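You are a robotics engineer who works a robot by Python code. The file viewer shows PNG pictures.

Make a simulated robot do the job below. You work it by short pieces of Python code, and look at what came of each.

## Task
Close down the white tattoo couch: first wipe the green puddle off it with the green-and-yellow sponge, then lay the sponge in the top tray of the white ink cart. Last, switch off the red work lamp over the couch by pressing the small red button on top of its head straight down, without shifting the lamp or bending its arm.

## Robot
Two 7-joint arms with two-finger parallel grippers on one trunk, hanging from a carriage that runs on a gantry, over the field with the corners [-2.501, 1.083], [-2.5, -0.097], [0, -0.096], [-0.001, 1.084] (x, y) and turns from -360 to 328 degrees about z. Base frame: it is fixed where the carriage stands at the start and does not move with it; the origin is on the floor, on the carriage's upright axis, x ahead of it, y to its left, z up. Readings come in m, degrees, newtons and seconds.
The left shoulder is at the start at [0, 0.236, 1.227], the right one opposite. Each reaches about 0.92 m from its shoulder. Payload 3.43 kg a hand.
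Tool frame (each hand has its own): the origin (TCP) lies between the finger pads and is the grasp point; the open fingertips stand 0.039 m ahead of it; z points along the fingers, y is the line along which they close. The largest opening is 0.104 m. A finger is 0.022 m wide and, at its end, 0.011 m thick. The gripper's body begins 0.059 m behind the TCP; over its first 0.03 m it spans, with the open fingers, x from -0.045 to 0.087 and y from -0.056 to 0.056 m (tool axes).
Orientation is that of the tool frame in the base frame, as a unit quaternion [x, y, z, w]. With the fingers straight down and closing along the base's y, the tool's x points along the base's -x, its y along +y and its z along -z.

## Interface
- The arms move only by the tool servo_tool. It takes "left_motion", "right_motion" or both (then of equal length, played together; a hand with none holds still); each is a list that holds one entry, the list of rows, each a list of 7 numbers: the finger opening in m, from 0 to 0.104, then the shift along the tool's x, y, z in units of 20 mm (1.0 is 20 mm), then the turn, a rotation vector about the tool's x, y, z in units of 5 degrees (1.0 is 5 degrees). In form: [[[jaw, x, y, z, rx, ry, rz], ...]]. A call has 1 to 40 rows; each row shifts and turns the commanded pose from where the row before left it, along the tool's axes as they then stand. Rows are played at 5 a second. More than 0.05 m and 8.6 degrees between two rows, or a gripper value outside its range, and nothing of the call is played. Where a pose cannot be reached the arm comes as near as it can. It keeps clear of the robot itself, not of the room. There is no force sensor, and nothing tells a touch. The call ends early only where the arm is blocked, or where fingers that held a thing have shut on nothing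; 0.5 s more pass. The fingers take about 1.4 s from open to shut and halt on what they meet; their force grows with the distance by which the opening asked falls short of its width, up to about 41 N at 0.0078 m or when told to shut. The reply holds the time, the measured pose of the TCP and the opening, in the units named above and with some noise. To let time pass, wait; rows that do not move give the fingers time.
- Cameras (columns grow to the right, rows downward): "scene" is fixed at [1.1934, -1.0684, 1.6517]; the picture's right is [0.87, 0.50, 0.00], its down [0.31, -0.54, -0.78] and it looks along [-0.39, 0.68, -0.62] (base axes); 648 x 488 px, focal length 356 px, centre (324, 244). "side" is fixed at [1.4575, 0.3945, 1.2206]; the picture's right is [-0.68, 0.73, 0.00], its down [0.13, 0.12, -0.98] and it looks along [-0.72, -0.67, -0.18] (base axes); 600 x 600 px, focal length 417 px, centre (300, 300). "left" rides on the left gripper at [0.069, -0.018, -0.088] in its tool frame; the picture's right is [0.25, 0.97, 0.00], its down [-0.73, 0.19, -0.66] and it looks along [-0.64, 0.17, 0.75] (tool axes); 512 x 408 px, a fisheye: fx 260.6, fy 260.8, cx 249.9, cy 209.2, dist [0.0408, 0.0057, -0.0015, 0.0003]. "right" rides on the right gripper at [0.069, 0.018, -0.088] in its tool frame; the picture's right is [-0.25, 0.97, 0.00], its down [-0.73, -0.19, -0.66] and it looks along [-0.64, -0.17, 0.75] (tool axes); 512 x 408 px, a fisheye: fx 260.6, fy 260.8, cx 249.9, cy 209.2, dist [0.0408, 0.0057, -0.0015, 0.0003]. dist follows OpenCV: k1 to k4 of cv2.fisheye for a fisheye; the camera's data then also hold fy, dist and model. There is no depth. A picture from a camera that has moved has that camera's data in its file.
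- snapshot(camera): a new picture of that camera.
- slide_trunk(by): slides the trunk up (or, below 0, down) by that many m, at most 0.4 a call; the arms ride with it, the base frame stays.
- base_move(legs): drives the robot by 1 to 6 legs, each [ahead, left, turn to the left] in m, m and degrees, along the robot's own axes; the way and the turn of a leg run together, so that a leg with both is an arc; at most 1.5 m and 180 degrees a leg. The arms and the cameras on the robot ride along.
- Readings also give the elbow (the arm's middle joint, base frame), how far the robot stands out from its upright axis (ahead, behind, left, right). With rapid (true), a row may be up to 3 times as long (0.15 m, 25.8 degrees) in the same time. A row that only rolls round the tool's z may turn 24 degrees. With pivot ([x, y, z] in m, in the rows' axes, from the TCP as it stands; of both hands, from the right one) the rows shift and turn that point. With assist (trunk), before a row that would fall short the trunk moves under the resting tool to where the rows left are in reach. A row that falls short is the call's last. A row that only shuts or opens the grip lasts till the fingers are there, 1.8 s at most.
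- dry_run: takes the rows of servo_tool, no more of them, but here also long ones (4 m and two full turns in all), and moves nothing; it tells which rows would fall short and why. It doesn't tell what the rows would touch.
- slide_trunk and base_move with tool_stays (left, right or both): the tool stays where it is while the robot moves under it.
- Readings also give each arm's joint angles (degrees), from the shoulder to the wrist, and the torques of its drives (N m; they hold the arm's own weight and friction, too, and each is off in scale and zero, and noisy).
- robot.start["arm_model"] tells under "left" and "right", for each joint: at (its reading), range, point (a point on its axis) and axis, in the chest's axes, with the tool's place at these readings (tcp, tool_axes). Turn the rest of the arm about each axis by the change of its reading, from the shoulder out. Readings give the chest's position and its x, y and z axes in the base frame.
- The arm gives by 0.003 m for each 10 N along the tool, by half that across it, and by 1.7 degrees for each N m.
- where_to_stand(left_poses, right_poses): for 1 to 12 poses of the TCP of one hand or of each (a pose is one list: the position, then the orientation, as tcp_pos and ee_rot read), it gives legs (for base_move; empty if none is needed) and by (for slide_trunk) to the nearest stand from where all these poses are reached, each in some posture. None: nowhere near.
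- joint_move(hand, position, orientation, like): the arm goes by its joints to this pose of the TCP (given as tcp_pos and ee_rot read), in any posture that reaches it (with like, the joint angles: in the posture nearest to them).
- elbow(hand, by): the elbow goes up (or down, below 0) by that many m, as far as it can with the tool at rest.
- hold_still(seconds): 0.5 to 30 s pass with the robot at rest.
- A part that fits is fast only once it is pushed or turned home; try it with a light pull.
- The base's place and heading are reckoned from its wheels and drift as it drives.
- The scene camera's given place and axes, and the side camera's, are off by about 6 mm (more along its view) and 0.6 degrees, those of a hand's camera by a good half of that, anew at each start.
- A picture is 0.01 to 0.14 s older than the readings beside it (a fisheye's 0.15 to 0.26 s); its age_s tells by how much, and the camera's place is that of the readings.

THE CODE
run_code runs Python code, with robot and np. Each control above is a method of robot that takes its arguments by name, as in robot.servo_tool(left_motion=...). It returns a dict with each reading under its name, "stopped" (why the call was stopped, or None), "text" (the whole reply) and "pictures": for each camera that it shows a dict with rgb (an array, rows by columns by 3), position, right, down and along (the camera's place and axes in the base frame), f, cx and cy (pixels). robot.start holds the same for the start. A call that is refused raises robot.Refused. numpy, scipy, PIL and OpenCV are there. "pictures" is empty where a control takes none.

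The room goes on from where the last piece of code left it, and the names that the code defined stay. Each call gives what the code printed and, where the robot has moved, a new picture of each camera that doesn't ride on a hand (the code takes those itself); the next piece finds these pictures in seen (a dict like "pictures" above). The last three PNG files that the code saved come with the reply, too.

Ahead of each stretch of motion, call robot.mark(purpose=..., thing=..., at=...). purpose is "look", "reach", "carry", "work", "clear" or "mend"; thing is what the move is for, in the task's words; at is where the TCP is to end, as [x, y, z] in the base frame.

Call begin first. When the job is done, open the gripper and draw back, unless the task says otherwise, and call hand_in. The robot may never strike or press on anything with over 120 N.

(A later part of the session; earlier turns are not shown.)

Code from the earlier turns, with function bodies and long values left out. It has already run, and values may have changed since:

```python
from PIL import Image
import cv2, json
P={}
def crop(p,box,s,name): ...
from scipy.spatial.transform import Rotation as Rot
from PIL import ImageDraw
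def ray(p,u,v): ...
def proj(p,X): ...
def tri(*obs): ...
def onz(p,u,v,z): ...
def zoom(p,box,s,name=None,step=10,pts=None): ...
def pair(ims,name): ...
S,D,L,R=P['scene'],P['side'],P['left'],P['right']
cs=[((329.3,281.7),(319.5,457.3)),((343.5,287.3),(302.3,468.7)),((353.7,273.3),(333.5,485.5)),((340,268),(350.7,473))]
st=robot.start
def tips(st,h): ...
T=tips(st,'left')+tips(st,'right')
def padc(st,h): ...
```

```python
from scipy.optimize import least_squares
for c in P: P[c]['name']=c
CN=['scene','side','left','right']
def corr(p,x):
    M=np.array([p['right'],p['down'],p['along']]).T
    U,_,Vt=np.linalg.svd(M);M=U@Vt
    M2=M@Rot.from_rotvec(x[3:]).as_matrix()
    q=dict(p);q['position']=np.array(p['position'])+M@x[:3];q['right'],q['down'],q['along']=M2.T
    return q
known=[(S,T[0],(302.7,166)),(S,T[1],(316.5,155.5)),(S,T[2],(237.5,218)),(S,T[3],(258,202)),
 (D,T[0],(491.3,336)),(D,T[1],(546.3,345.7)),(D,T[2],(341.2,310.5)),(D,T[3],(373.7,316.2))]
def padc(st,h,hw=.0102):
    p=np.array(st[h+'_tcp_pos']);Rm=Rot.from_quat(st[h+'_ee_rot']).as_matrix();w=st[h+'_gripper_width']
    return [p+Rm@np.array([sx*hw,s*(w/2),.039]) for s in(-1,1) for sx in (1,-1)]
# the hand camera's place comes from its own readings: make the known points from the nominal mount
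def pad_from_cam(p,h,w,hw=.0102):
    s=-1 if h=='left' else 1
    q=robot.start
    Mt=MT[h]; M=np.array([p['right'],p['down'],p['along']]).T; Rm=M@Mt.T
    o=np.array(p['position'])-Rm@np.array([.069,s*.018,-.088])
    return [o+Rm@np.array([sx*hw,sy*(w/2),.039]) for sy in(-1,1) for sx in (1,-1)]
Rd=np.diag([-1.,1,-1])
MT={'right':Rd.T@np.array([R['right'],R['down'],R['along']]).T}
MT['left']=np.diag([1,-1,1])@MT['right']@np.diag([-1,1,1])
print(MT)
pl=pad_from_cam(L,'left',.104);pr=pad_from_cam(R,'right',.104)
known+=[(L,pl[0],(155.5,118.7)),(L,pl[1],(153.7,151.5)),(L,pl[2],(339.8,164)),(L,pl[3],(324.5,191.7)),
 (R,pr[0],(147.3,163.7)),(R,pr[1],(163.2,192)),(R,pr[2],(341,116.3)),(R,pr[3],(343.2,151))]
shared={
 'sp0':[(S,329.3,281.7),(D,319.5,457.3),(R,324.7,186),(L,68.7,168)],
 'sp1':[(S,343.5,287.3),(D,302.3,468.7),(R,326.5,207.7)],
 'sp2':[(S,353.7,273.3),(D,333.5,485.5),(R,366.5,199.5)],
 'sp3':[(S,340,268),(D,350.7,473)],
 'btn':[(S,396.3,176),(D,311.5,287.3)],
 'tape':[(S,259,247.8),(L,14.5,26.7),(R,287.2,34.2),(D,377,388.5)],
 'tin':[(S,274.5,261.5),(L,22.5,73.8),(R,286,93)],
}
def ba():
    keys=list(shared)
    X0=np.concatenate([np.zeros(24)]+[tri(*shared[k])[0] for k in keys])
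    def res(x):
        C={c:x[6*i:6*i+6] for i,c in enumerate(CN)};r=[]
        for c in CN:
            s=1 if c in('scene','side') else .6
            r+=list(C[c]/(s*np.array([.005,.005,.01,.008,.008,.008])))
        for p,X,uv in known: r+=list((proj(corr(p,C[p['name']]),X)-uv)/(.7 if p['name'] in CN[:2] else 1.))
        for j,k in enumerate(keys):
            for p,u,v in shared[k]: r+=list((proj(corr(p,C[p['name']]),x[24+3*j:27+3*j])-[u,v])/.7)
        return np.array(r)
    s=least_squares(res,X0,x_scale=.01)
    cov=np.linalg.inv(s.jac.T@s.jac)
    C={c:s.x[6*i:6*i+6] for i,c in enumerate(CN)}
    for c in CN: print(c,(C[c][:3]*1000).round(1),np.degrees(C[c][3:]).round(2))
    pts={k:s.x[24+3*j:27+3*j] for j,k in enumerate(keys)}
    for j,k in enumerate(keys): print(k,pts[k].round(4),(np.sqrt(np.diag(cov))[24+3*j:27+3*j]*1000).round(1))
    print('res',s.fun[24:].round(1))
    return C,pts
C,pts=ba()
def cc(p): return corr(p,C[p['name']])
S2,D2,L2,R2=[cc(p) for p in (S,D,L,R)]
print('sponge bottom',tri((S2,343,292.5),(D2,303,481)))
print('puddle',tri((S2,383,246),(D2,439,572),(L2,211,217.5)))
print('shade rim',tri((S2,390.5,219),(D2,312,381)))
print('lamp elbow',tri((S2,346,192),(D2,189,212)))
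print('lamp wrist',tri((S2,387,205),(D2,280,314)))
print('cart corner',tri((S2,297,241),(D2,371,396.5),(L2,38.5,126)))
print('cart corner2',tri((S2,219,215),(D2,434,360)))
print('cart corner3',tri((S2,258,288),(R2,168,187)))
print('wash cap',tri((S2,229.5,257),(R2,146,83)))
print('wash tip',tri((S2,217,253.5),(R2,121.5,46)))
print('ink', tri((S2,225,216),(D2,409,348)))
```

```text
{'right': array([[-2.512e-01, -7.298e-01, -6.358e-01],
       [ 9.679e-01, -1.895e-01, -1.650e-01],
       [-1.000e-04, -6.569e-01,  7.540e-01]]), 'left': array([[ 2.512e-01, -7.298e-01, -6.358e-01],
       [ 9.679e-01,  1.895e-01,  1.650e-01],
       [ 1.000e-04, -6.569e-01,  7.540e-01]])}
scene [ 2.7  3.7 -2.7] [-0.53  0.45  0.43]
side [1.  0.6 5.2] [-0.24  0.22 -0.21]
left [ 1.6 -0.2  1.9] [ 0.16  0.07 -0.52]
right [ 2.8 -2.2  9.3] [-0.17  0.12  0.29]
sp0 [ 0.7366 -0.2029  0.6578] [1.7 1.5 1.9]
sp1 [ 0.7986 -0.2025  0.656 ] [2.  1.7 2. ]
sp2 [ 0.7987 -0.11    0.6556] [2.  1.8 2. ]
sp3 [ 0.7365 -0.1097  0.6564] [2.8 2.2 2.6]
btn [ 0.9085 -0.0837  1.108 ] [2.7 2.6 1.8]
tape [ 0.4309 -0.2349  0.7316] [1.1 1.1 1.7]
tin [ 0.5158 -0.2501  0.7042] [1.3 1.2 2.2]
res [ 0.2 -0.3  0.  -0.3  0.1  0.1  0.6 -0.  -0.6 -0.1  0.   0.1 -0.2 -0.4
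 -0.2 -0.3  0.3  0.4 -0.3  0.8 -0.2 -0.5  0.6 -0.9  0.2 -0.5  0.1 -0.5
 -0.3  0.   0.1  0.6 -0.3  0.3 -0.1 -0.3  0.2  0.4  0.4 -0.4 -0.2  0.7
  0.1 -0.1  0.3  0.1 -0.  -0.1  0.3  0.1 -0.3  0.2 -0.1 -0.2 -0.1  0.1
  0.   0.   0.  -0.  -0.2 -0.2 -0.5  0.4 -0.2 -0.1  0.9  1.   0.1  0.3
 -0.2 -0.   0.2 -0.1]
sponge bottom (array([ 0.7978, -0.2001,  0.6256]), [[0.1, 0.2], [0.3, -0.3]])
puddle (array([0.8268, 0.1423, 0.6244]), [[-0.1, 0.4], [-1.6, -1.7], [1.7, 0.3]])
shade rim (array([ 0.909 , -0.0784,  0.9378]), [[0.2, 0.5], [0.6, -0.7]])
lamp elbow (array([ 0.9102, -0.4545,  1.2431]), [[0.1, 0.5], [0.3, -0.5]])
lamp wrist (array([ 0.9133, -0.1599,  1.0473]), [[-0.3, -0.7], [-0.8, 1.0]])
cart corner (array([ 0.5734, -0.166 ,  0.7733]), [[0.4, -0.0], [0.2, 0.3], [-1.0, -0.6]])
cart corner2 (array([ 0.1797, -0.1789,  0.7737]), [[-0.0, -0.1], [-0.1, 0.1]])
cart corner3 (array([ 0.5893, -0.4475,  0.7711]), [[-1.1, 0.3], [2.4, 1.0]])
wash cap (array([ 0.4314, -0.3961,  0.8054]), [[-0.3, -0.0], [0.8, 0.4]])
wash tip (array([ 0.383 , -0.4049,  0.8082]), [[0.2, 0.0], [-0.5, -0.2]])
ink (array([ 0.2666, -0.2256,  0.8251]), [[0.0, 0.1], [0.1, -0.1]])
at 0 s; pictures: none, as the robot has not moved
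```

```python
def projv(p,X):
    d=X-p['position']; x,y,z=d@p['right'],d@p['down'],d@p['along']
    if p.get('model')=='fisheye':
        r=np.hypot(x,y); t=np.arctan2(r,z); k=p['dist']; td=t*(1+k[0]*t**2+k[1]*t**4+k[2]*t**6+k[3]*t**8)
        return p['cx']+p['f']*td*x/r,p['cy']+p['fy']*td*y/r
    return p['cx']+p['f']*x/z,p['cy']+p['f']*y/z
def top(p,xr,yr,z,ppm,g=.02,raw=False):
    xs=np.arange(xr[0],xr[1],1/ppm);ys=np.arange(yr[1],yr[0],-1/ppm)
    X,Y=np.meshgrid(xs,ys);u,v=projv(p,np.stack([X,Y,np.full_like(X,z)],-1))
    a=cv2.remap(np.asarray(p['rgb']).astype(np.uint8),u.astype(np.float32),v.astype(np.float32),cv2.INTER_CUBIC)
    if raw: return a,X,Y
    im=Image.fromarray(a);d=ImageDraw.Draw(im,'RGBA')
    for x in np.arange(np.ceil(xr[0]/g)*g,xr[1],g):
        d.line([(x-xr[0])*ppm,0,(x-xr[0])*ppm,im.height],fill=(0,0,255,60));d.text(((x-xr[0])*ppm+1,1),'%.2f'%x,fill='blue')
    for y in np.arange(np.ceil(yr[0]/g)*g,yr[1],g):
        d.line([0,(yr[1]-y)*ppm,im.width,(yr[1]-y)*ppm],fill=(0,0,255,60));d.text((1,(yr[1]-y)*ppm+1),'%.2f'%y,fill='blue')
    return im
pair([top(p,(.72,.94),(0,.26),.625,2000) for p in (S2,D2,L2)],'a.png')
pair([top(p,(.15,.65),(-.5,-.1),.68,1300,g=.05) for p in (S2,R2)],'b.png')
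top(S2,(.5,1.35),(-.8,.8),.625,650,g=.1).save('c.png')
print('tray bottom outside',onz(D2,371,429.5,.68),onz(D2,371,429.5,.67),tri((D2,371,429.5),(L2,70,101)))
print('rack',tri((S2,242,236.5),(D2,398,381)), onz(S2,212,271,.68),onz(S2,242.5,245,.68))
print('shade', [onz(D2,u,381,.938) for u in (267.5,356.5)])
```

```text
tray bottom outside [ 0.5697 -0.1651  0.68  ] [ 0.5533 -0.1755  0.67  ] (array([ 0.5689, -0.1651,  0.6792]), [[0.2, 0.2], [-0.3, 0.1]])
rack (array([ 0.3345, -0.2196,  0.7371]), [[0.3, 0.9], [0.7, -1.0]]) [ 0.3139 -0.3938  0.68  ] [ 0.3154 -0.2078  0.68  ]
shade [array([ 0.9681, -0.1349,  0.938 ]), array([ 0.8576, -0.018 ,  0.938 ])]
at 0 s; pictures: a.png, b.png, c.png
```

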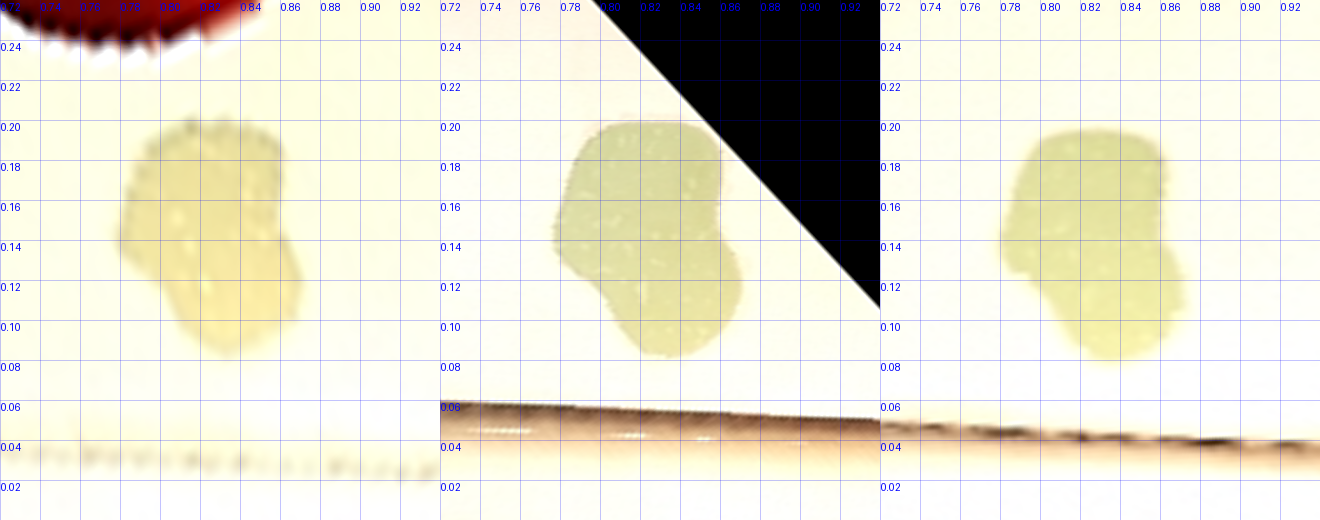

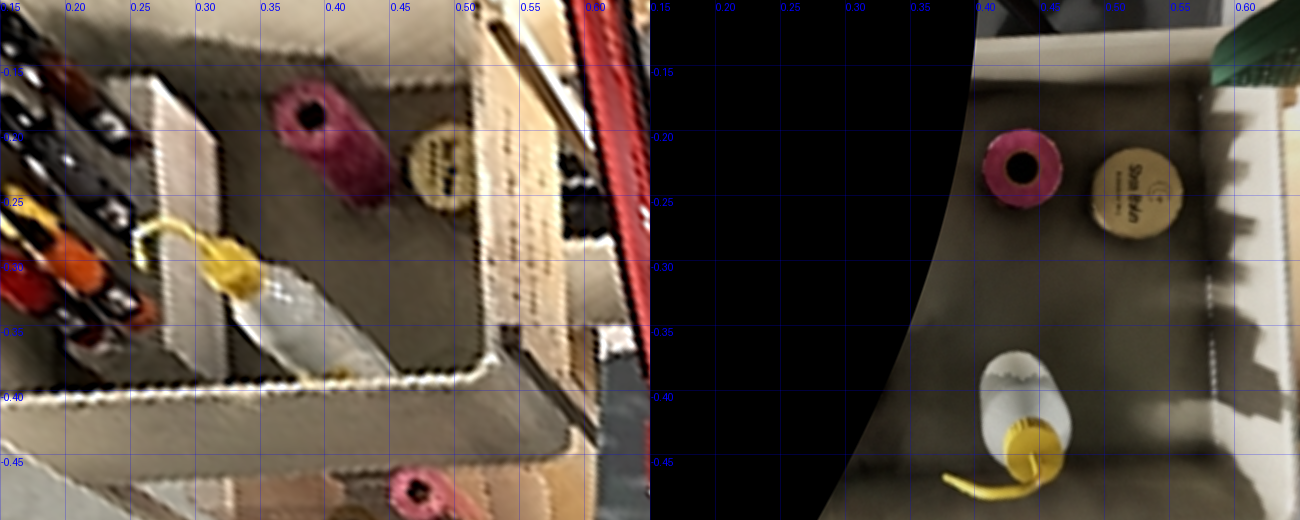

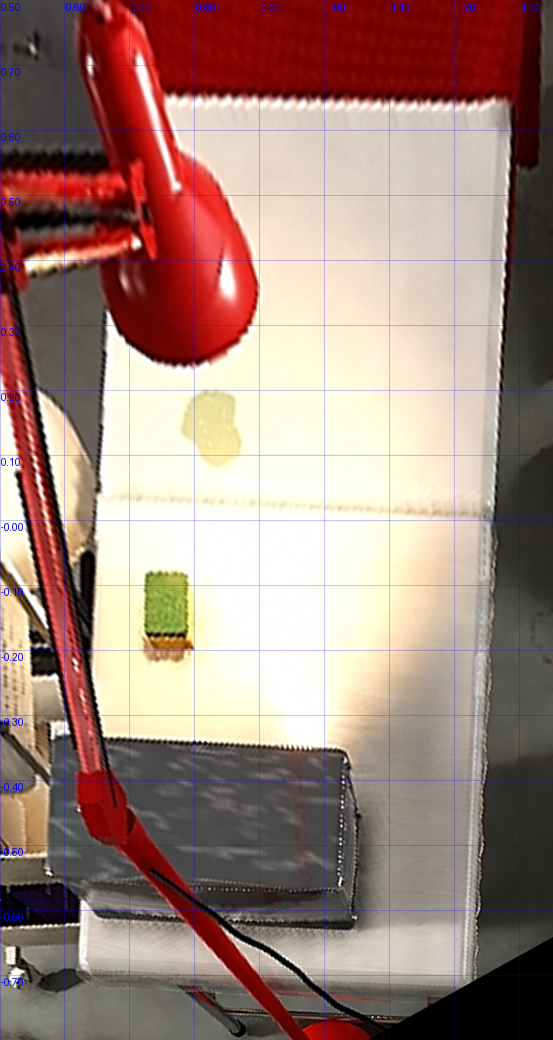

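```python
AM=robot.start['arm_model']
def fk(q,h='left',chest=np.array([0,0,1.227]),Rc=np.eye(3)):
    m=AM[h];Rm=np.eye(3);t=np.zeros(3);ps=[];ax=[];fr=[]
    for i in range(7):
        p=np.array(m['point'][i]);a=np.array(m['axis'][i]);a=a/np.linalg.norm(a)
        ps.append(Rc@(Rm@p+t)+chest);ax.append(Rc@Rm@a)
        Ri=Rot.from_rotvec(a*np.radians(q[i]-m['at'][i])).as_matrix()
        t=t+Rm@(p-Ri@p);Rm=Rm@Ri
    return np.array(ps),np.array(ax),Rc@(Rm@np.array(m['tcp'])+t)+chest,Rc@Rm@np.array(m['tool_axes']).T
def down(yaw): return Rot.from_euler('z',yaw,degrees=True)*Rot.from_matrix(Rd)
def pose(p,r): return list(map(float,p))+list(map(float,r.as_quat()))
ps=[pose([.768,-.156,.672],down(-90)),pose([.86,.09,.67],down(-90)),pose([.86,.2,.67],down(-90)),pose([.47,-.33,.73],down(-90))]
print(robot.where_to_stand(left_poses=ps)['text'])
print(robot.where_to_stand(left_poses=ps+[pose([.909,-.082,1.15],down(-90))])['text'])
print(robot.where_to_stand(left_poses=[pose([.909,-.082,1.15],down(-90))])['text'])
print(robot.where_to_stand(right_poses=ps)['text'])
pp,ax,_,_=fk(AM['left']['at']);pp2,ax2,_,_=fk(AM['right']['at'],'right')
Q=list(pp)+list(pp2)+[pp[5]+ax[5]*.05,pp[5]+ax[5]*.1]
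zoom(D2,(325,140,600,360),4,'a.png',step=20,pts=Q)
zoom(S2,(90,10,340,225),5,'b.png',step=20,pts=Q)
print('black stool',onz(S2,80,335,.5),onz(S2,80,335,.6),'white stool',tri((S2,310,231),(L2,301,30)))
```

```text
legs: [[0.0, 0.075, 0.0], [0.0, 0.0, -90.0]]
by: -0.2
legs: None
by: None
legs: None
by: None
legs: None
by: None
black stool [-0.0473 -0.7908  0.5   ] [ 0.0609 -0.8151  0.6   ] white stool (array([0.3839, 0.228 , 0.4917]), [[-0.6, 0.1], [0.5, 1.4]])
at 0 s; pictures: scene, side, a.png, b.png
```

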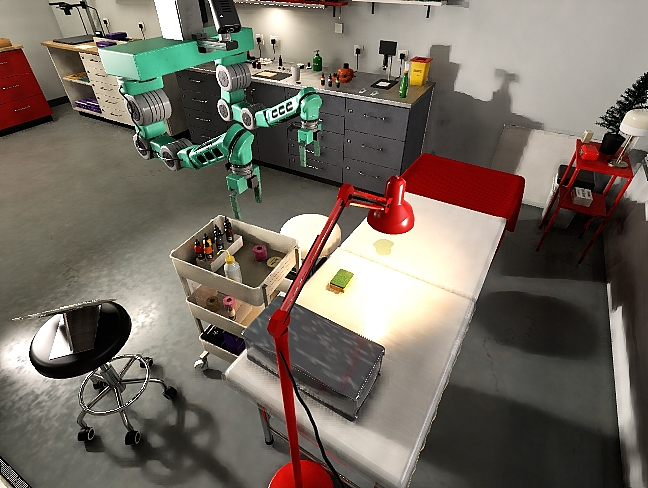

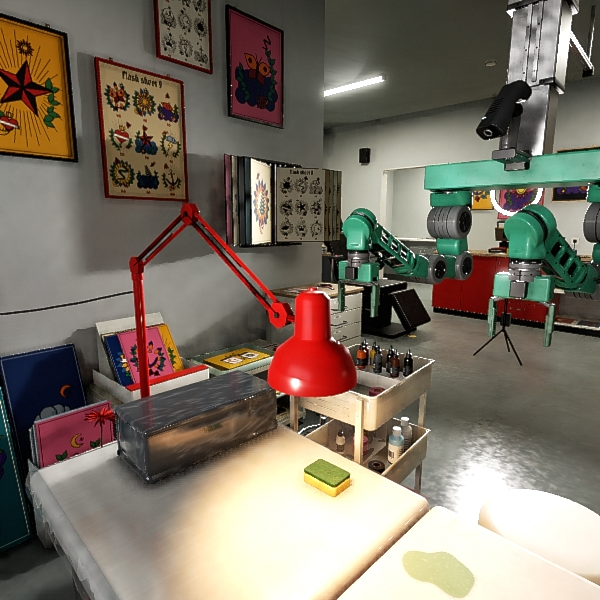

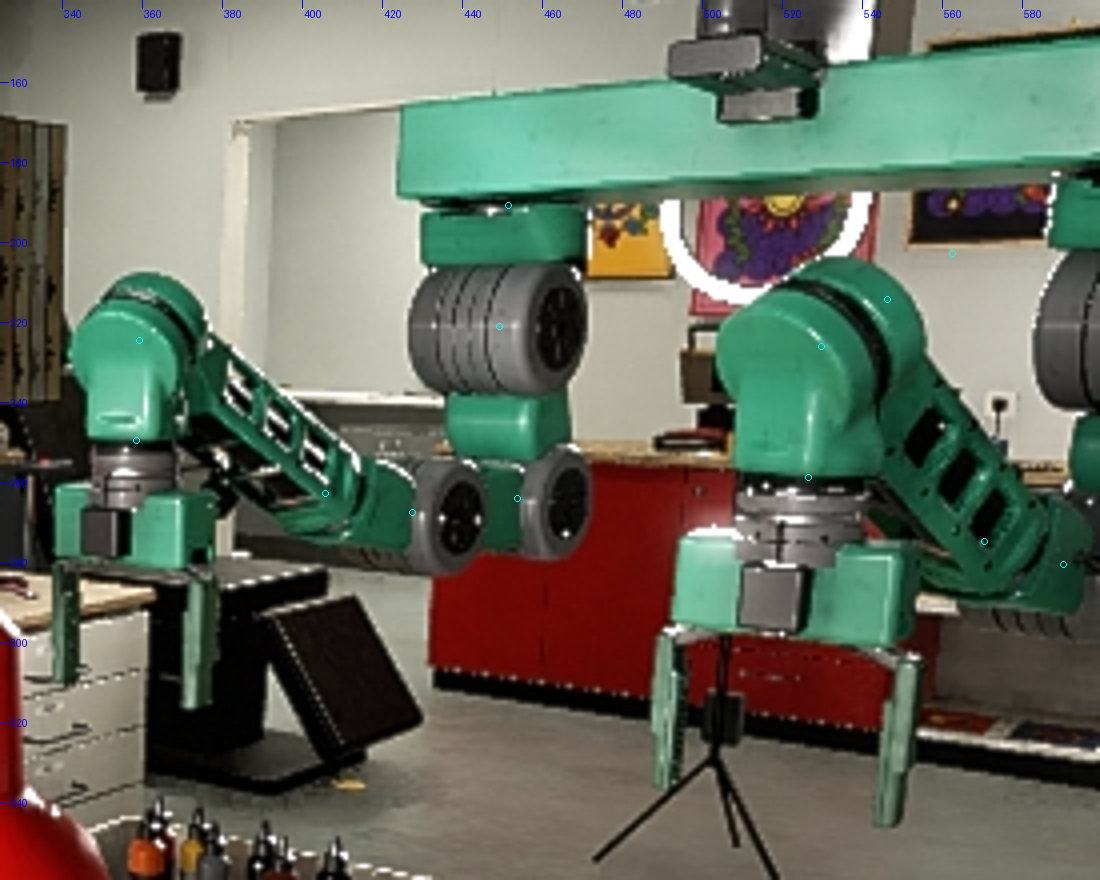

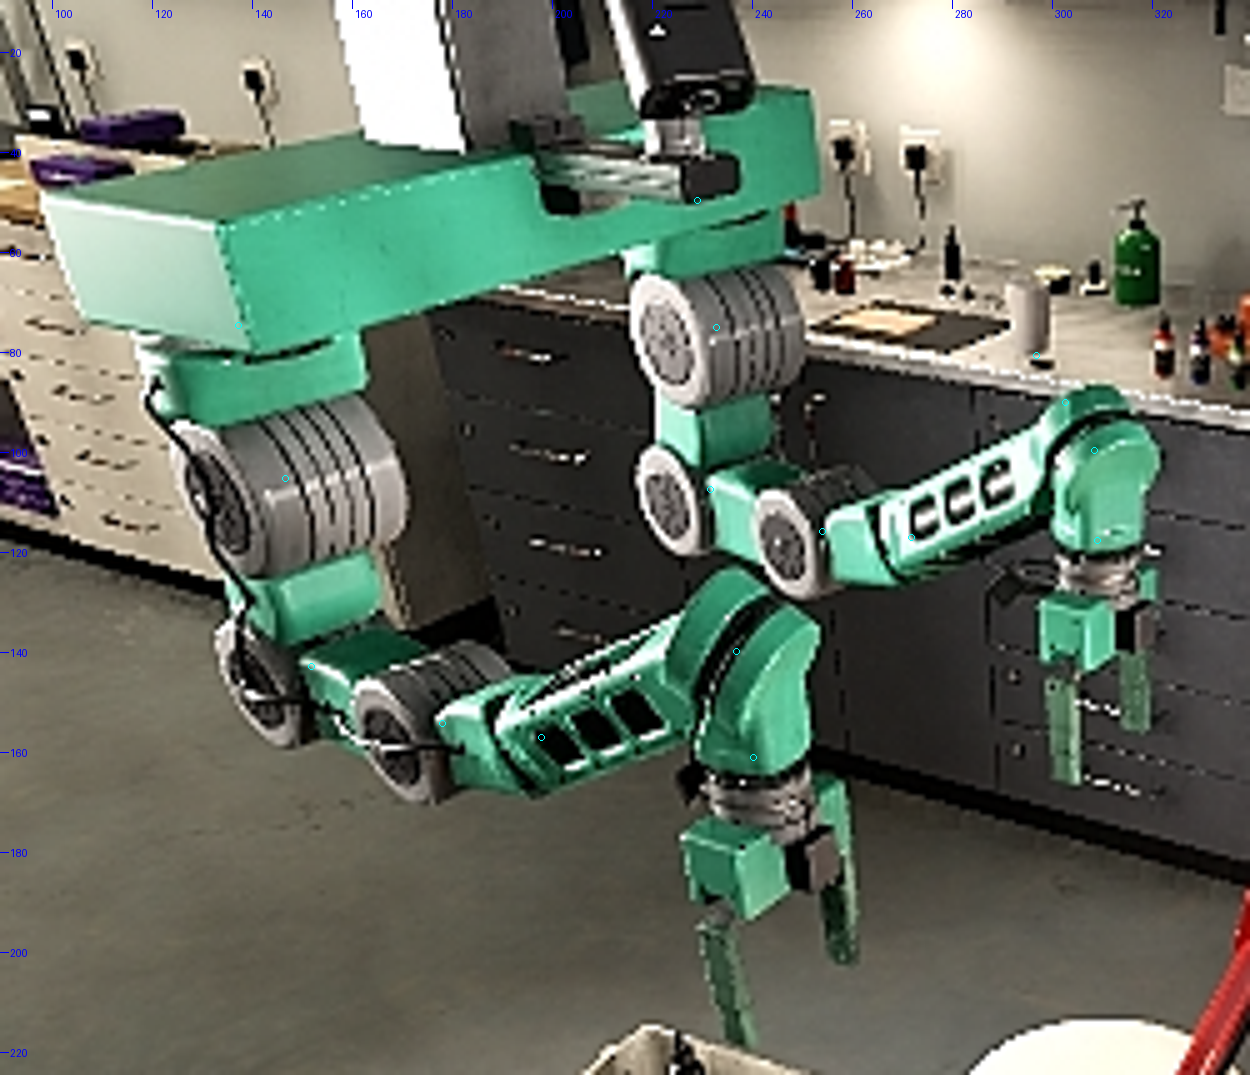

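```python
lo,hi=np.array(AM['left']['range']).T
def ik(p,r,q0,th,zc,xy=(0,0)):
    Rc=Rot.from_euler('z',th,degrees=True).as_matrix();ch=np.array([xy[0],xy[1],zc])
    def f(q):
        _,_,t,Rm=fk(q,'left',ch,Rc)
        return np.r_[(t-p)*1000,np.degrees(Rot.from_matrix(Rm@r.as_matrix().T).as_rotvec())*3,(q-q0)*.01]
    s=least_squares(f,np.clip(q0,lo+1.01,hi-1.01),bounds=(lo+1,hi-1))
    return s.x,np.linalg.norm(s.fun[:3]),np.linalg.norm(s.fun[3:6])/3,fk(s.x,'left',ch,Rc)[0]
q=np.array(AM['left']['at'])
for p,r,zc in [([.70,-.16,.95],down(-90),1.227),([.768,-.156,.674],down(-90),1.04),([.80,.06,.672],down(-90),1.04),([.855,.2,.672],down(-90),1.04),([.45,-.32,.731],down(-90),1.227)]:
    q,e,a,J=ik(np.array(p),r,q,-80,zc);print(p,q.round(0),round(e,1),round(a,1),J[3].round(3),J[4].round(3))
for tilt in (0,3,5,8,10):
  for zc in (1.36,1.42):
    r=Rot.from_euler('y',-tilt,degrees=True)*down(-90)
    p=np.array([.909,-.082,1.108])-r.apply([0,0,.039])
    q2,e,a,J=ik(p,r,q,-80,zc);print(tilt,zc,q2.round(0),round(e,1),round(a,1))
# tray spot
def rectd(c,yaw,hx,hy,pt,off=0):
    d=np.array(pt)-c;a=np.radians(yaw);u=np.array([-np.cos(a),-np.sin(a)]);v=np.array([-np.sin(a),np.cos(a)])
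    return np.hypot(np.maximum(abs(d@u-off)-hx,0),np.maximum(abs(d@v)-hy,0))
def seg(a,b): return np.linspace(a,b,40)
walls=np.vstack([seg((.18,-.18),(.575,-.168)),seg((.575,-.168),(.584,-.452)),seg((.584,-.452),(.19,-.465)),seg((.318,-.205),(.322,-.40))])
out=[]
for yaw in range(-150,1,10):
  best=None
  for x in np.arange(.35,.56,.005):
    for y in np.arange(-.42,-.25,.005):
        c=np.array([x,y]);m=[]
        for hx,hy in((.046,.031),(.012,.056)):
            m+=[rectd(c,yaw,hx,hy,walls).min()]+[rectd(c,yaw,hx,hy,o)-r for o,r in(((.431,-.235),.027),((.516,-.25),.033),((.431,-.396),.028))]
        m+=[rectd(c,yaw,.066,.056,o,.021)-r for o,r in(((.431,-.396),.02),((.383,-.405),.005),((.285,-.25),.012),((.285,-.31),.012),((.285,-.37),.012))]
        if best is None or min(m)>best[0]: best=(min(m),x,y)
  print(yaw,np.round(best,3))
```

```text
[0.7, -0.16, 0.95] [ 57.  -9.  88.  30. 125. 141.  58.] 0.0 0.0 [ 0.362 -0.015  1.074] [ 0.478 -0.065  1.079]
[0.768, -0.156, 0.674] [ 60.  10.  64.  25. 138. 122.  68.] 0.0 0.0 [ 0.413 -0.026  0.87 ] [ 0.53  -0.069  0.851]
[0.8, 0.06, 0.672] [ 82.   9.  66.  23. 139. 121.  47.] 0.0 0.0 [0.422 0.047 0.874] [0.546 0.052 0.853]
[0.855, 0.2, 0.672] [ 94.  38.  40.  13. 144. 111.  39.] 0.0 0.0 [0.489 0.107 0.915] [0.607 0.137 0.881]
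[0.45, -0.32, 0.731] [ 21. -21.  46.  71. 140. 118. 109.] 0.0 0.0 [0.255 0.004 0.945] [ 0.318 -0.102  0.92 ]
0 1.36 [ 70.  66.  17.  20. 133. 130.  53.] 0.0 0.0
0 1.42 [ 70.  63.  13.  22. 138. 122.  58.] 0.0 0.0
3 1.36 [ 70.  58.  25.  23. 133. 129.  54.] 0.0 0.0
3 1.42 [ 70.  55.  21.  25. 138. 122.  58.] 0.0 0.0
5 1.36 [ 69.  54.  29.  25. 133. 129.  54.] 0.0 0.0
5 1.42 [ 69.  50.  25.  27. 137. 121.  59.] 0.0 0.0
8 1.36 [ 69.  48.  34.  28. 133. 128.  55.] 0.0 0.0
8 1.42 [ 69.  45.  30.  31. 138. 120.  60.] 0.0 0.0
10 1.36 [ 69.  45.  36.  30. 133. 126.  56.] 0.0 0.0
10 1.42 [ 69.  41.  32.  33. 138. 119.  60.] 0.0 0.0
-150 [ 0.016  0.51  -0.35 ]
-140 [ 0.015  0.51  -0.35 ]
-130 [ 0.012  0.515 -0.35 ]
-120 [ 0.012  0.515 -0.35 ]
-110 [ 0.01   0.51  -0.345]
-100 [ 0.008  0.515 -0.34 ]
-90 [ 0.009  0.515 -0.34 ]
-80 [ 0.011  0.51  -0.345]
-70 [ 0.011  0.39  -0.32 ]
-60 [ 0.013  0.395 -0.315]
-50 [ 0.011  0.515 -0.35 ]
-40 [ 0.011  0.515 -0.35 ]
-30 [ 0.01   0.515 -0.345]
-20 [ 0.003  0.45  -0.31 ]
-10 [ 0.002  0.39  -0.31 ]
0 [ 0.006  0.39  -0.31 ]
at 0 s; pictures: none, as the robot has not moved
```

```python
robot.mark(purpose='reach',thing='green-and-yellow sponge',at=[.768,-.156,.674])
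st=robot.base_move(legs=[[0,0,-80]])
print(st['text'])
def snap(c):
    global st
    r=robot.snapshot(camera=c);p=r['pictures'][c];p['name']=c
    if 'left_tcp_pos' in r: st=r
    return p
L1=snap('left')
zoom(L1,(0,0,512,408),2,'a.png',step=50)
```

```text
clock: 3.9
left_tcp_pos: [0.2175, -0.4234, 0.9997]
left_ee_rot: [0.641, 0.768, 0.0, 0.0]
left_gripper_width: 0.1041
left_joint angles: [-12.1, -17.9, 93.9, 42.1, 105.8, 163.9, 117.9]
left_joint torques: [-0.56, 14.09, 16.3, 9.11, 0.0, -0.18, 0.0]
left_elbow: [0.228, -0.075, 1.0713]
right_tcp_pos: [-0.208, -0.5083, 1.0001]
right_ee_rot: [0.641, 0.768, 0.0, 0.0]
right_gripper_width: 0.1039
right_joint angles: [7.3, -17.6, 93.6, 42.0, 105.8, 163.9, 98.5]
right_joint torques: [0.08, 18.31, 24.69, 11.13, -0.07, -0.2, 0.07]
right_elbow: [-0.2246, -0.1604, 1.072]
trunk travel left (down, up): [-0.24, 0.4]
robot x, y, heading: [0.0009, -0.0009, -79.4]
stands out: [0.518, 0.124, 0.32, 0.361]
chest position: [0.0004, -0.0012, 1.2269]
chest axes: [[0.1786, -0.9839, 0.0], [0.9839, 0.1786, 0.0001], [-0.0001, 0.0, 1.0]]
at 4 s; pictures: scene, side, a.png
```

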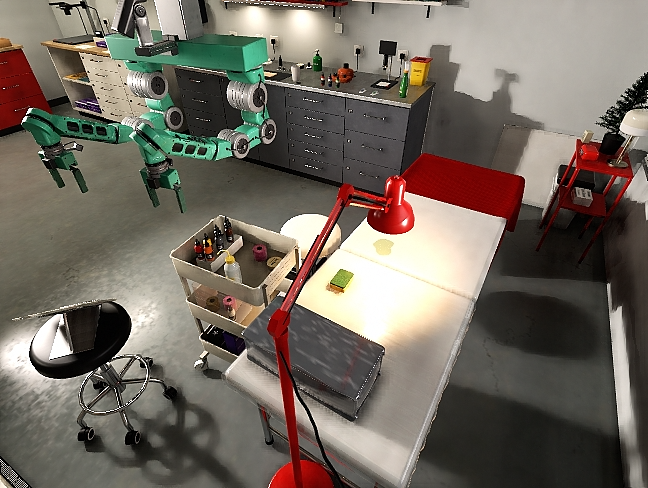

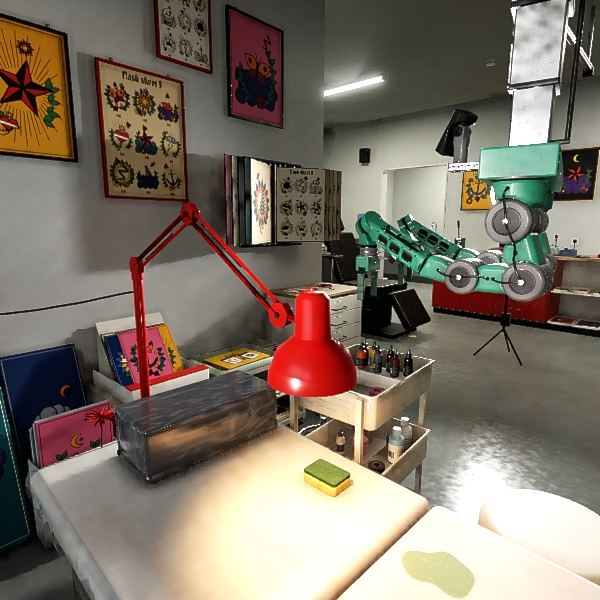

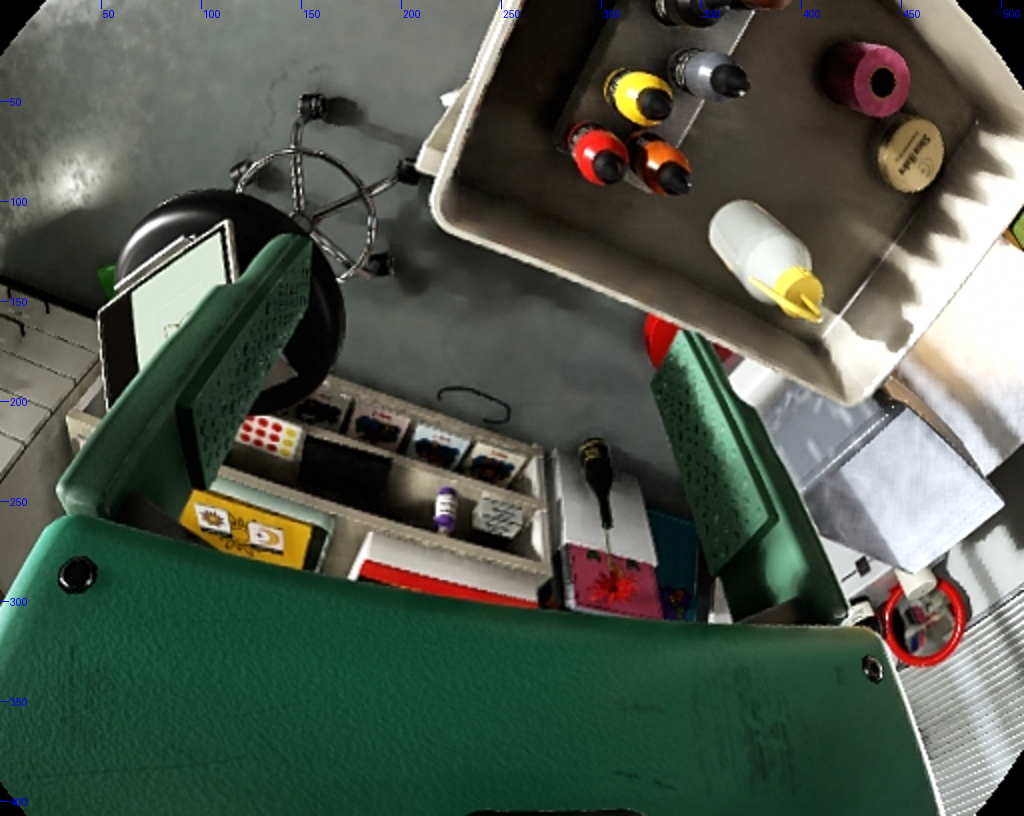

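```python
from scipy.spatial.transform import Slerp
from scipy.interpolate import PchipInterpolator
def cur(): return np.array(st['left_tcp_pos']),Rot.from_quat(st['left_ee_rot'])
def rows_from(p0,r0,poses):
    rows=[]
    for p,r,j in poses:
        d=r0.inv().apply(p-p0)/.02;w=np.degrees((r0.inv()*r).as_rotvec())/5
        rows.append([float(j)]+d.tolist()+w.tolist());p0,r0=p,r
    return rows
def path(p0,r0,wps,r1,jaw,n,turn=(0,1)):
    W=np.array([p0]+[np.array(w,float) for w in wps]);s=np.r_[0,np.cumsum(np.linalg.norm(np.diff(W,axis=0),axis=1))];s/=s[-1]
    f=PchipInterpolator(s,W);sl=Slerp([0,1],Rot.concatenate([r0,r1]));out=[]
    for i in range(1,n+1):
        t=i/n;u=.75*(3*t*t-2*t**3)+.25*t
        out.append((f(u),sl(np.clip((u-turn[0])/(turn[1]-turn[0]),0,1)),jaw))
    return out
def show(r):
    print({k:r[k] for k in('stopped','clock','left_tcp_pos','left_ee_rot','left_gripper_width','left_joint angles','left_joint torques','left_elbow','chest position')})
S1=snap('scene');D1=snap('side')
T1=tips(st,'left')+tips(st,'right')
pair([zoom(cc(S1),(135,160,200,225),9,pts=T1),zoom(cc(L1),(400,10,490,110),6,pts=[pts['tape'],pts['tin']])],'a.png')
p0,r0=cur()
rows=rows_from(p0,r0,path(p0,r0,[[.48,-.33,.985],[.715,-.165,.95]],down(-90),.09,16))
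print(robot.dry_run(left_motion=[rows])['text'])
```

```text
left hand would fall short: row 4 (row 4: joint 3, 6 at its end (1 is at the shoulder); short by 0.024 m and 1.0 degrees; another posture of the arm reaches the last pose; with assist the robot looks for a place from which the rows are in reach)
at 4 s; pictures: scene, side, a.png
```

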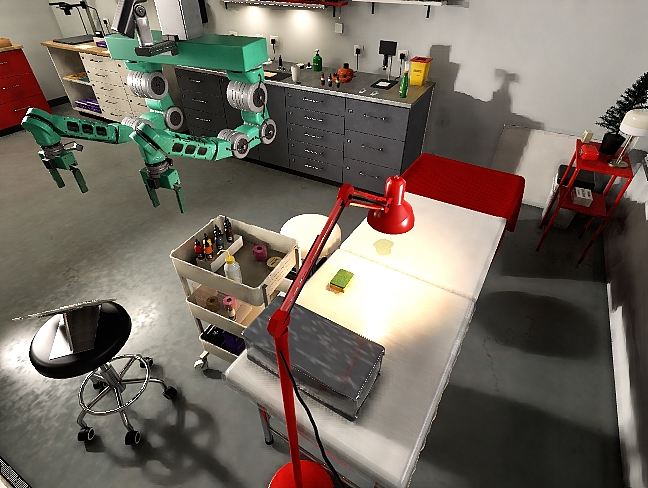

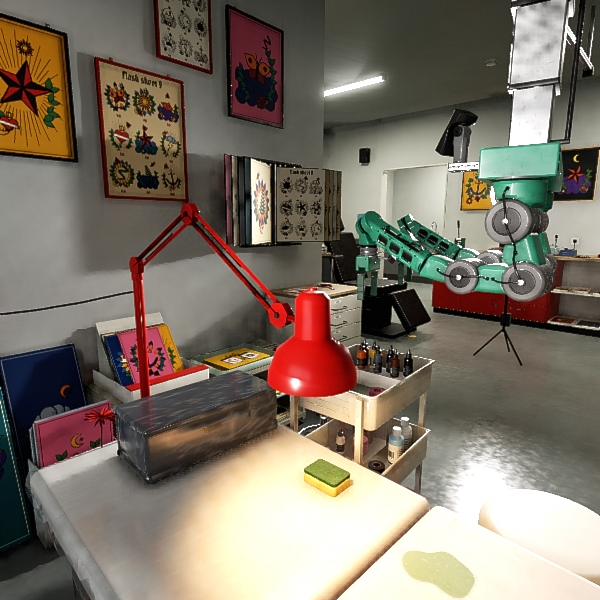

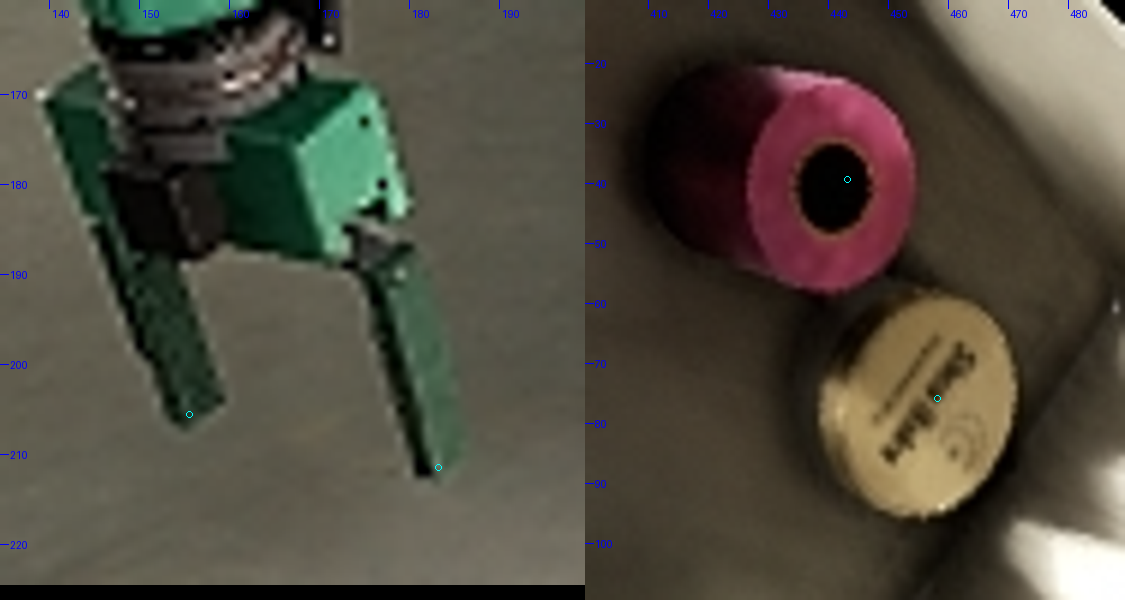

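```python
rows=rows_from(p0,r0,path(p0,r0,[[.37,-.41,.975],[.55,-.33,.958],[.715,-.165,.95]],down(-90),.09,18))
t=robot.dry_run(left_motion=[rows]);print(t['text'],np.abs(np.linalg.norm(np.array(rows)[:,1:4],axis=1)).max())
if 'would fall short' not in t['text']:
    robot.mark(purpose='reach',thing='green-and-yellow sponge',at=[.768,-.156,.674])
    st=robot.servo_tool(left_motion=[rows]);show(st)
    L3=snap('left');zoom(cc(L3),(0,0,512,408),2,'a.png',step=50,pts=[pts['sp%d'%i] for i in range(4)])
    R3=snap('right');zoom(R3,(0,0,512,408),2,'b.png',step=50)
```

```text
every row is in reach 2.301752175536208
{'stopped': None, 'clock': 8.0, 'left_tcp_pos': [0.7154, -0.1631, 0.9486], 'left_ee_rot': [0.708, 0.707, 0.001, 0.0], 'left_gripper_width': 0.0899, 'left_joint angles': [56.6, -2.9, 79.9, 32.9, 124.4, 142.0, 57.6], 'left_joint torques': [-1.15, 17.03, 17.24, 9.41, -0.19, -0.24, 0.07], 'left_elbow': [0.3753, -0.0225, 1.073], 'chest position': [0.0004, -0.0011, 1.2301]}
at 8 s; pictures: scene, side, a.png, b.png
```

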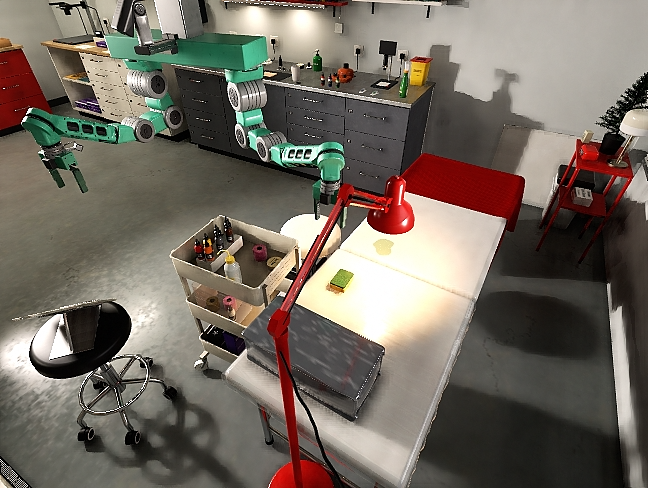

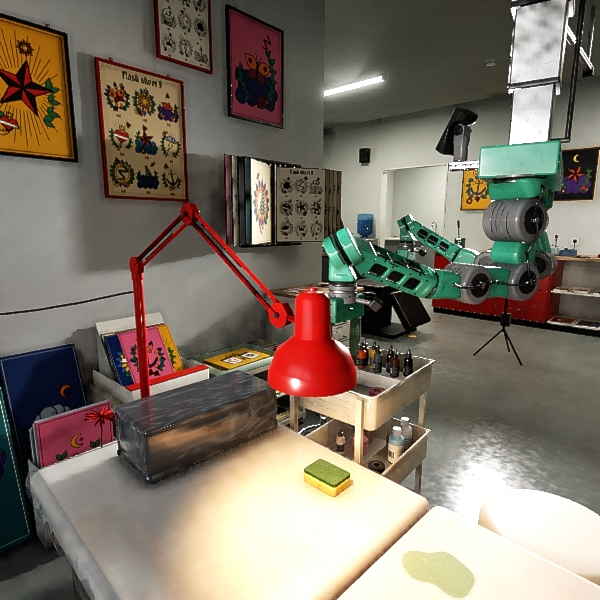

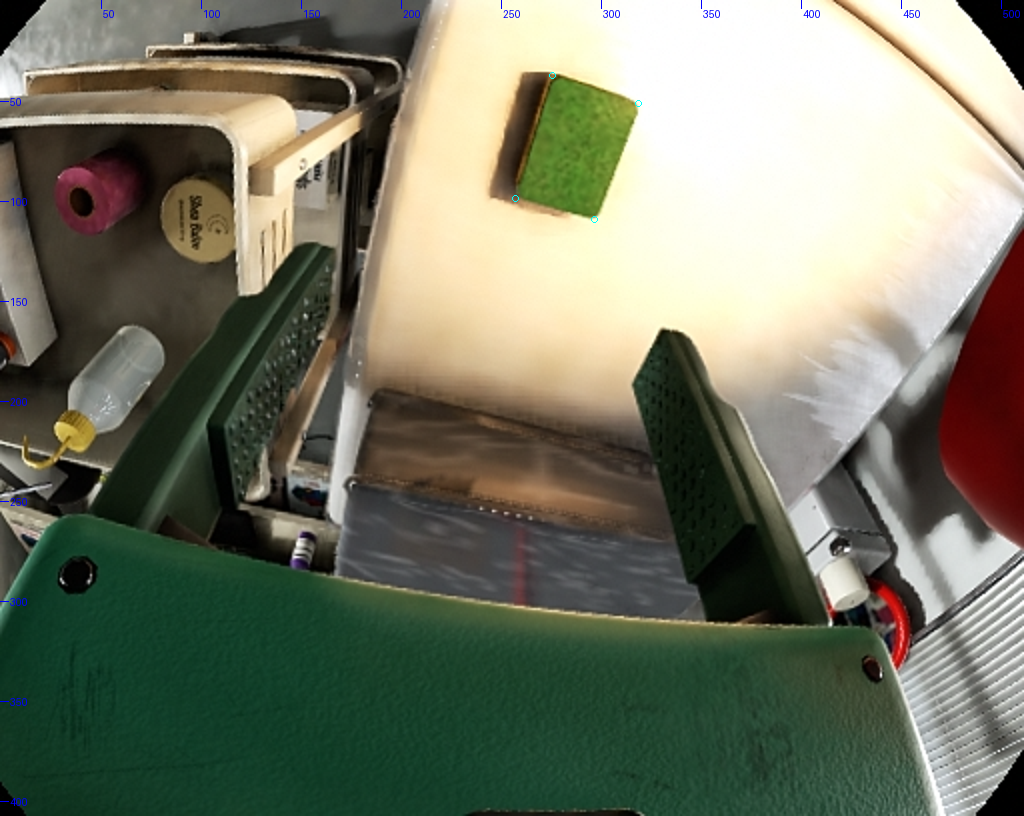

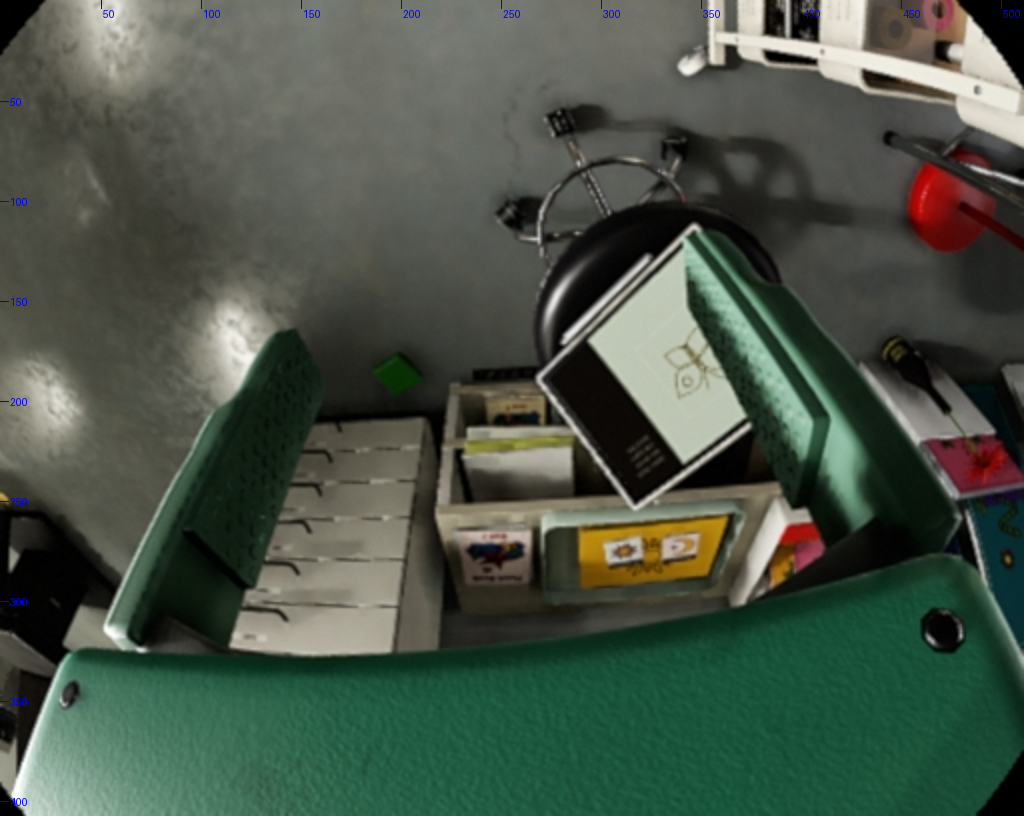

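```python
robot.mark(purpose='reach',thing='green-and-yellow sponge',at=[.768,-.156,.674])
st=robot.slide_trunk(by=-.185);show(st)
L4=snap('left');zoom(cc(L4),(0,0,512,408),2,'a.png',step=50,pts=[pts['sp%d'%i] for i in range(4)])
pair([top(cc(p),(.70,.84),(-.23,-.08),.6565,4000,g=.01) for p in (L3,L4)],'b.png')
```

```text
{'stopped': None, 'clock': 12.3, 'left_tcp_pos': [0.7148, -0.1623, 0.7637], 'left_ee_rot': [0.708, 0.707, 0.002, 0.0], 'left_gripper_width': 0.0899, 'left_joint angles': [56.5, -3.4, 80.6, 32.0, 125.6, 140.3, 58.9], 'left_joint torques': [-0.64, 17.32, 17.08, 9.05, -0.15, -0.16, 0.06], 'left_elbow': [0.375, -0.0206, 0.8919], 'chest position': [0.0015, -0.0, 1.0496]}
at 12 s; pictures: scene, side, a.png, b.png
```

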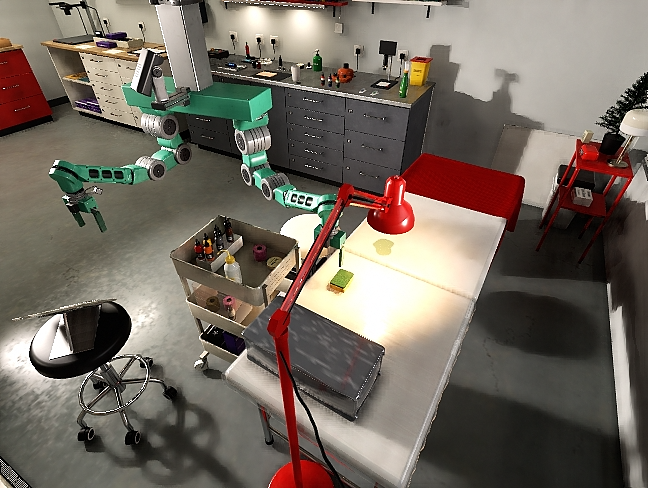

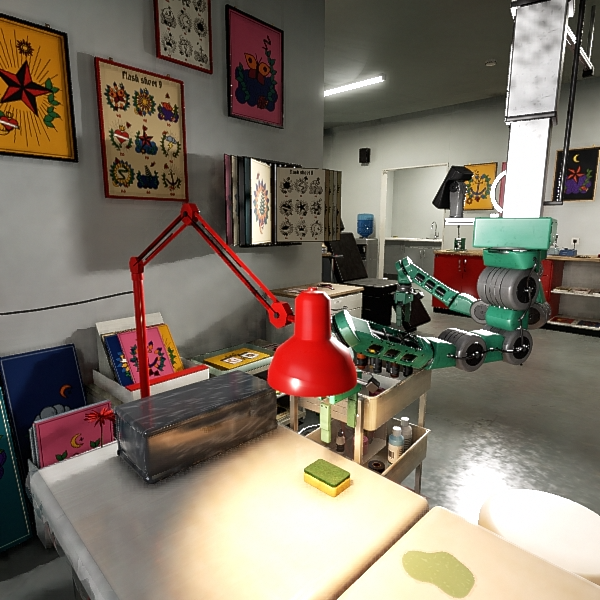

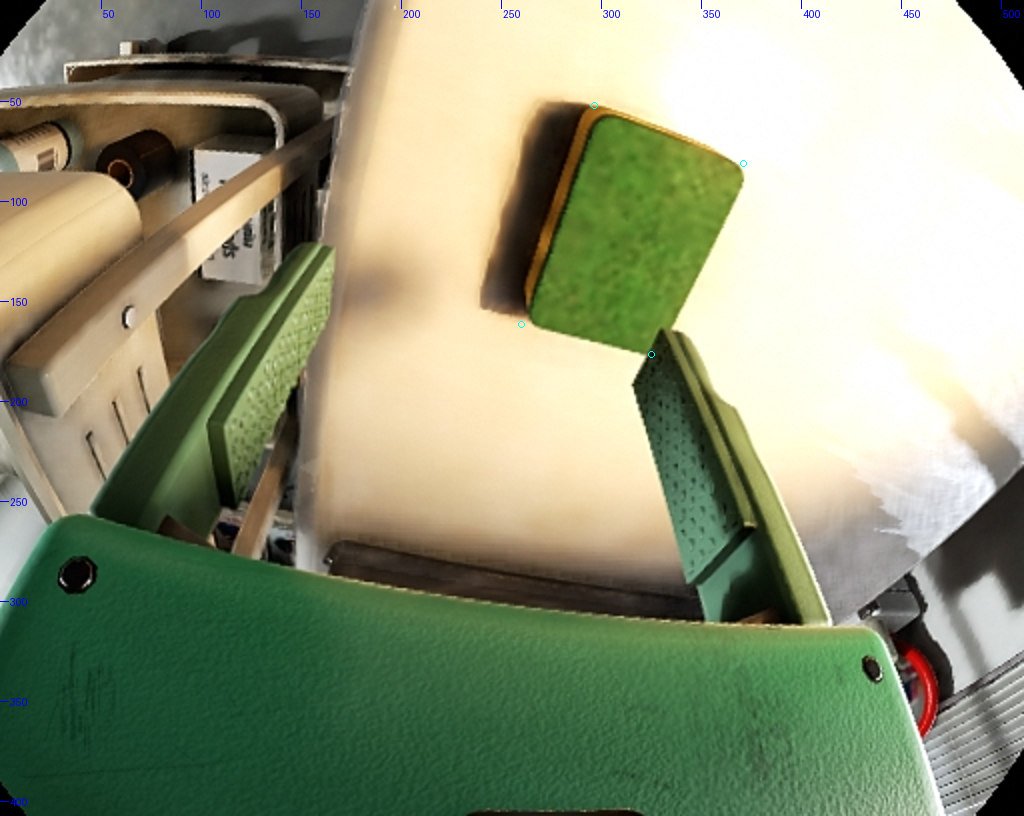

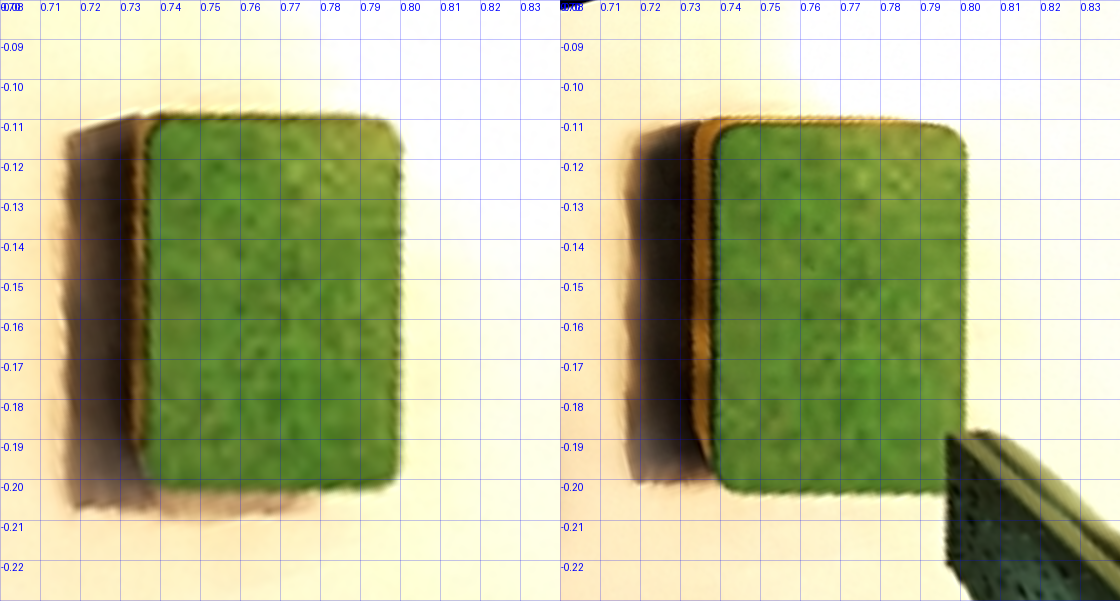

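```python
p0,r0=cur()
G=np.array([.7695,-.157,.674])
poses=path(p0,r0,[[.756,-.166,.725],[.7695,-.161,.699],G],down(-90),.09,9)
rows=rows_from(p0,r0,poses)+[[.09,0,0,0,0,0,0],[.054,0,0,0,0,0,0]]
t=robot.dry_run(left_motion=[rows]);print(t['text'])
if 'would fall short' not in t['text']:
    robot.mark(purpose='reach',thing='green-and-yellow sponge',at=G.tolist())
    st=robot.servo_tool(left_motion=[rows]);show(st)
    L5=snap('left');zoom(cc(L5),(0,0,512,408),2,'a.png',step=50)
    D5=snap('side');zoom(D5,(250,340,500,600),4,'b.png',step=20)
    show(st)
```

```text
every row is in reach
{'stopped': None, 'clock': 15.6, 'left_tcp_pos': [0.7683, -0.1587, 0.6747], 'left_ee_rot': [0.707, 0.707, 0.0, 0.0], 'left_gripper_width': 0.0548, 'left_joint angles': [59.2, 11.2, 56.8, 31.7, 136.8, 123.9, 67.3], 'left_joint torques': [-0.47, 20.28, 17.0, 9.23, -0.16, -0.16, 0.07], 'left_elbow': [0.4147, -0.0256, 0.8631], 'chest position': [-0.0, 0.0003, 1.0473]}
{'stopped': None, 'clock': 15.6, 'left_tcp_pos': [0.7683, -0.1587, 0.6747], 'left_ee_rot': [0.707, 0.707, 0.0, 0.0], 'left_gripper_width': 0.0548, 'left_joint angles': [59.2, 11.2, 56.8, 31.7, 136.8, 123.9, 67.3], 'left_joint torques': [-0.47, 20.28, 17.0, 9.23, -0.16, -0.16, 0.07], 'left_elbow': [0.4147, -0.0256, 0.8631], 'chest position': [-0.0, 0.0003, 1.0473]}
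at 16 s; pictures: scene, side, a.png, b.png
```

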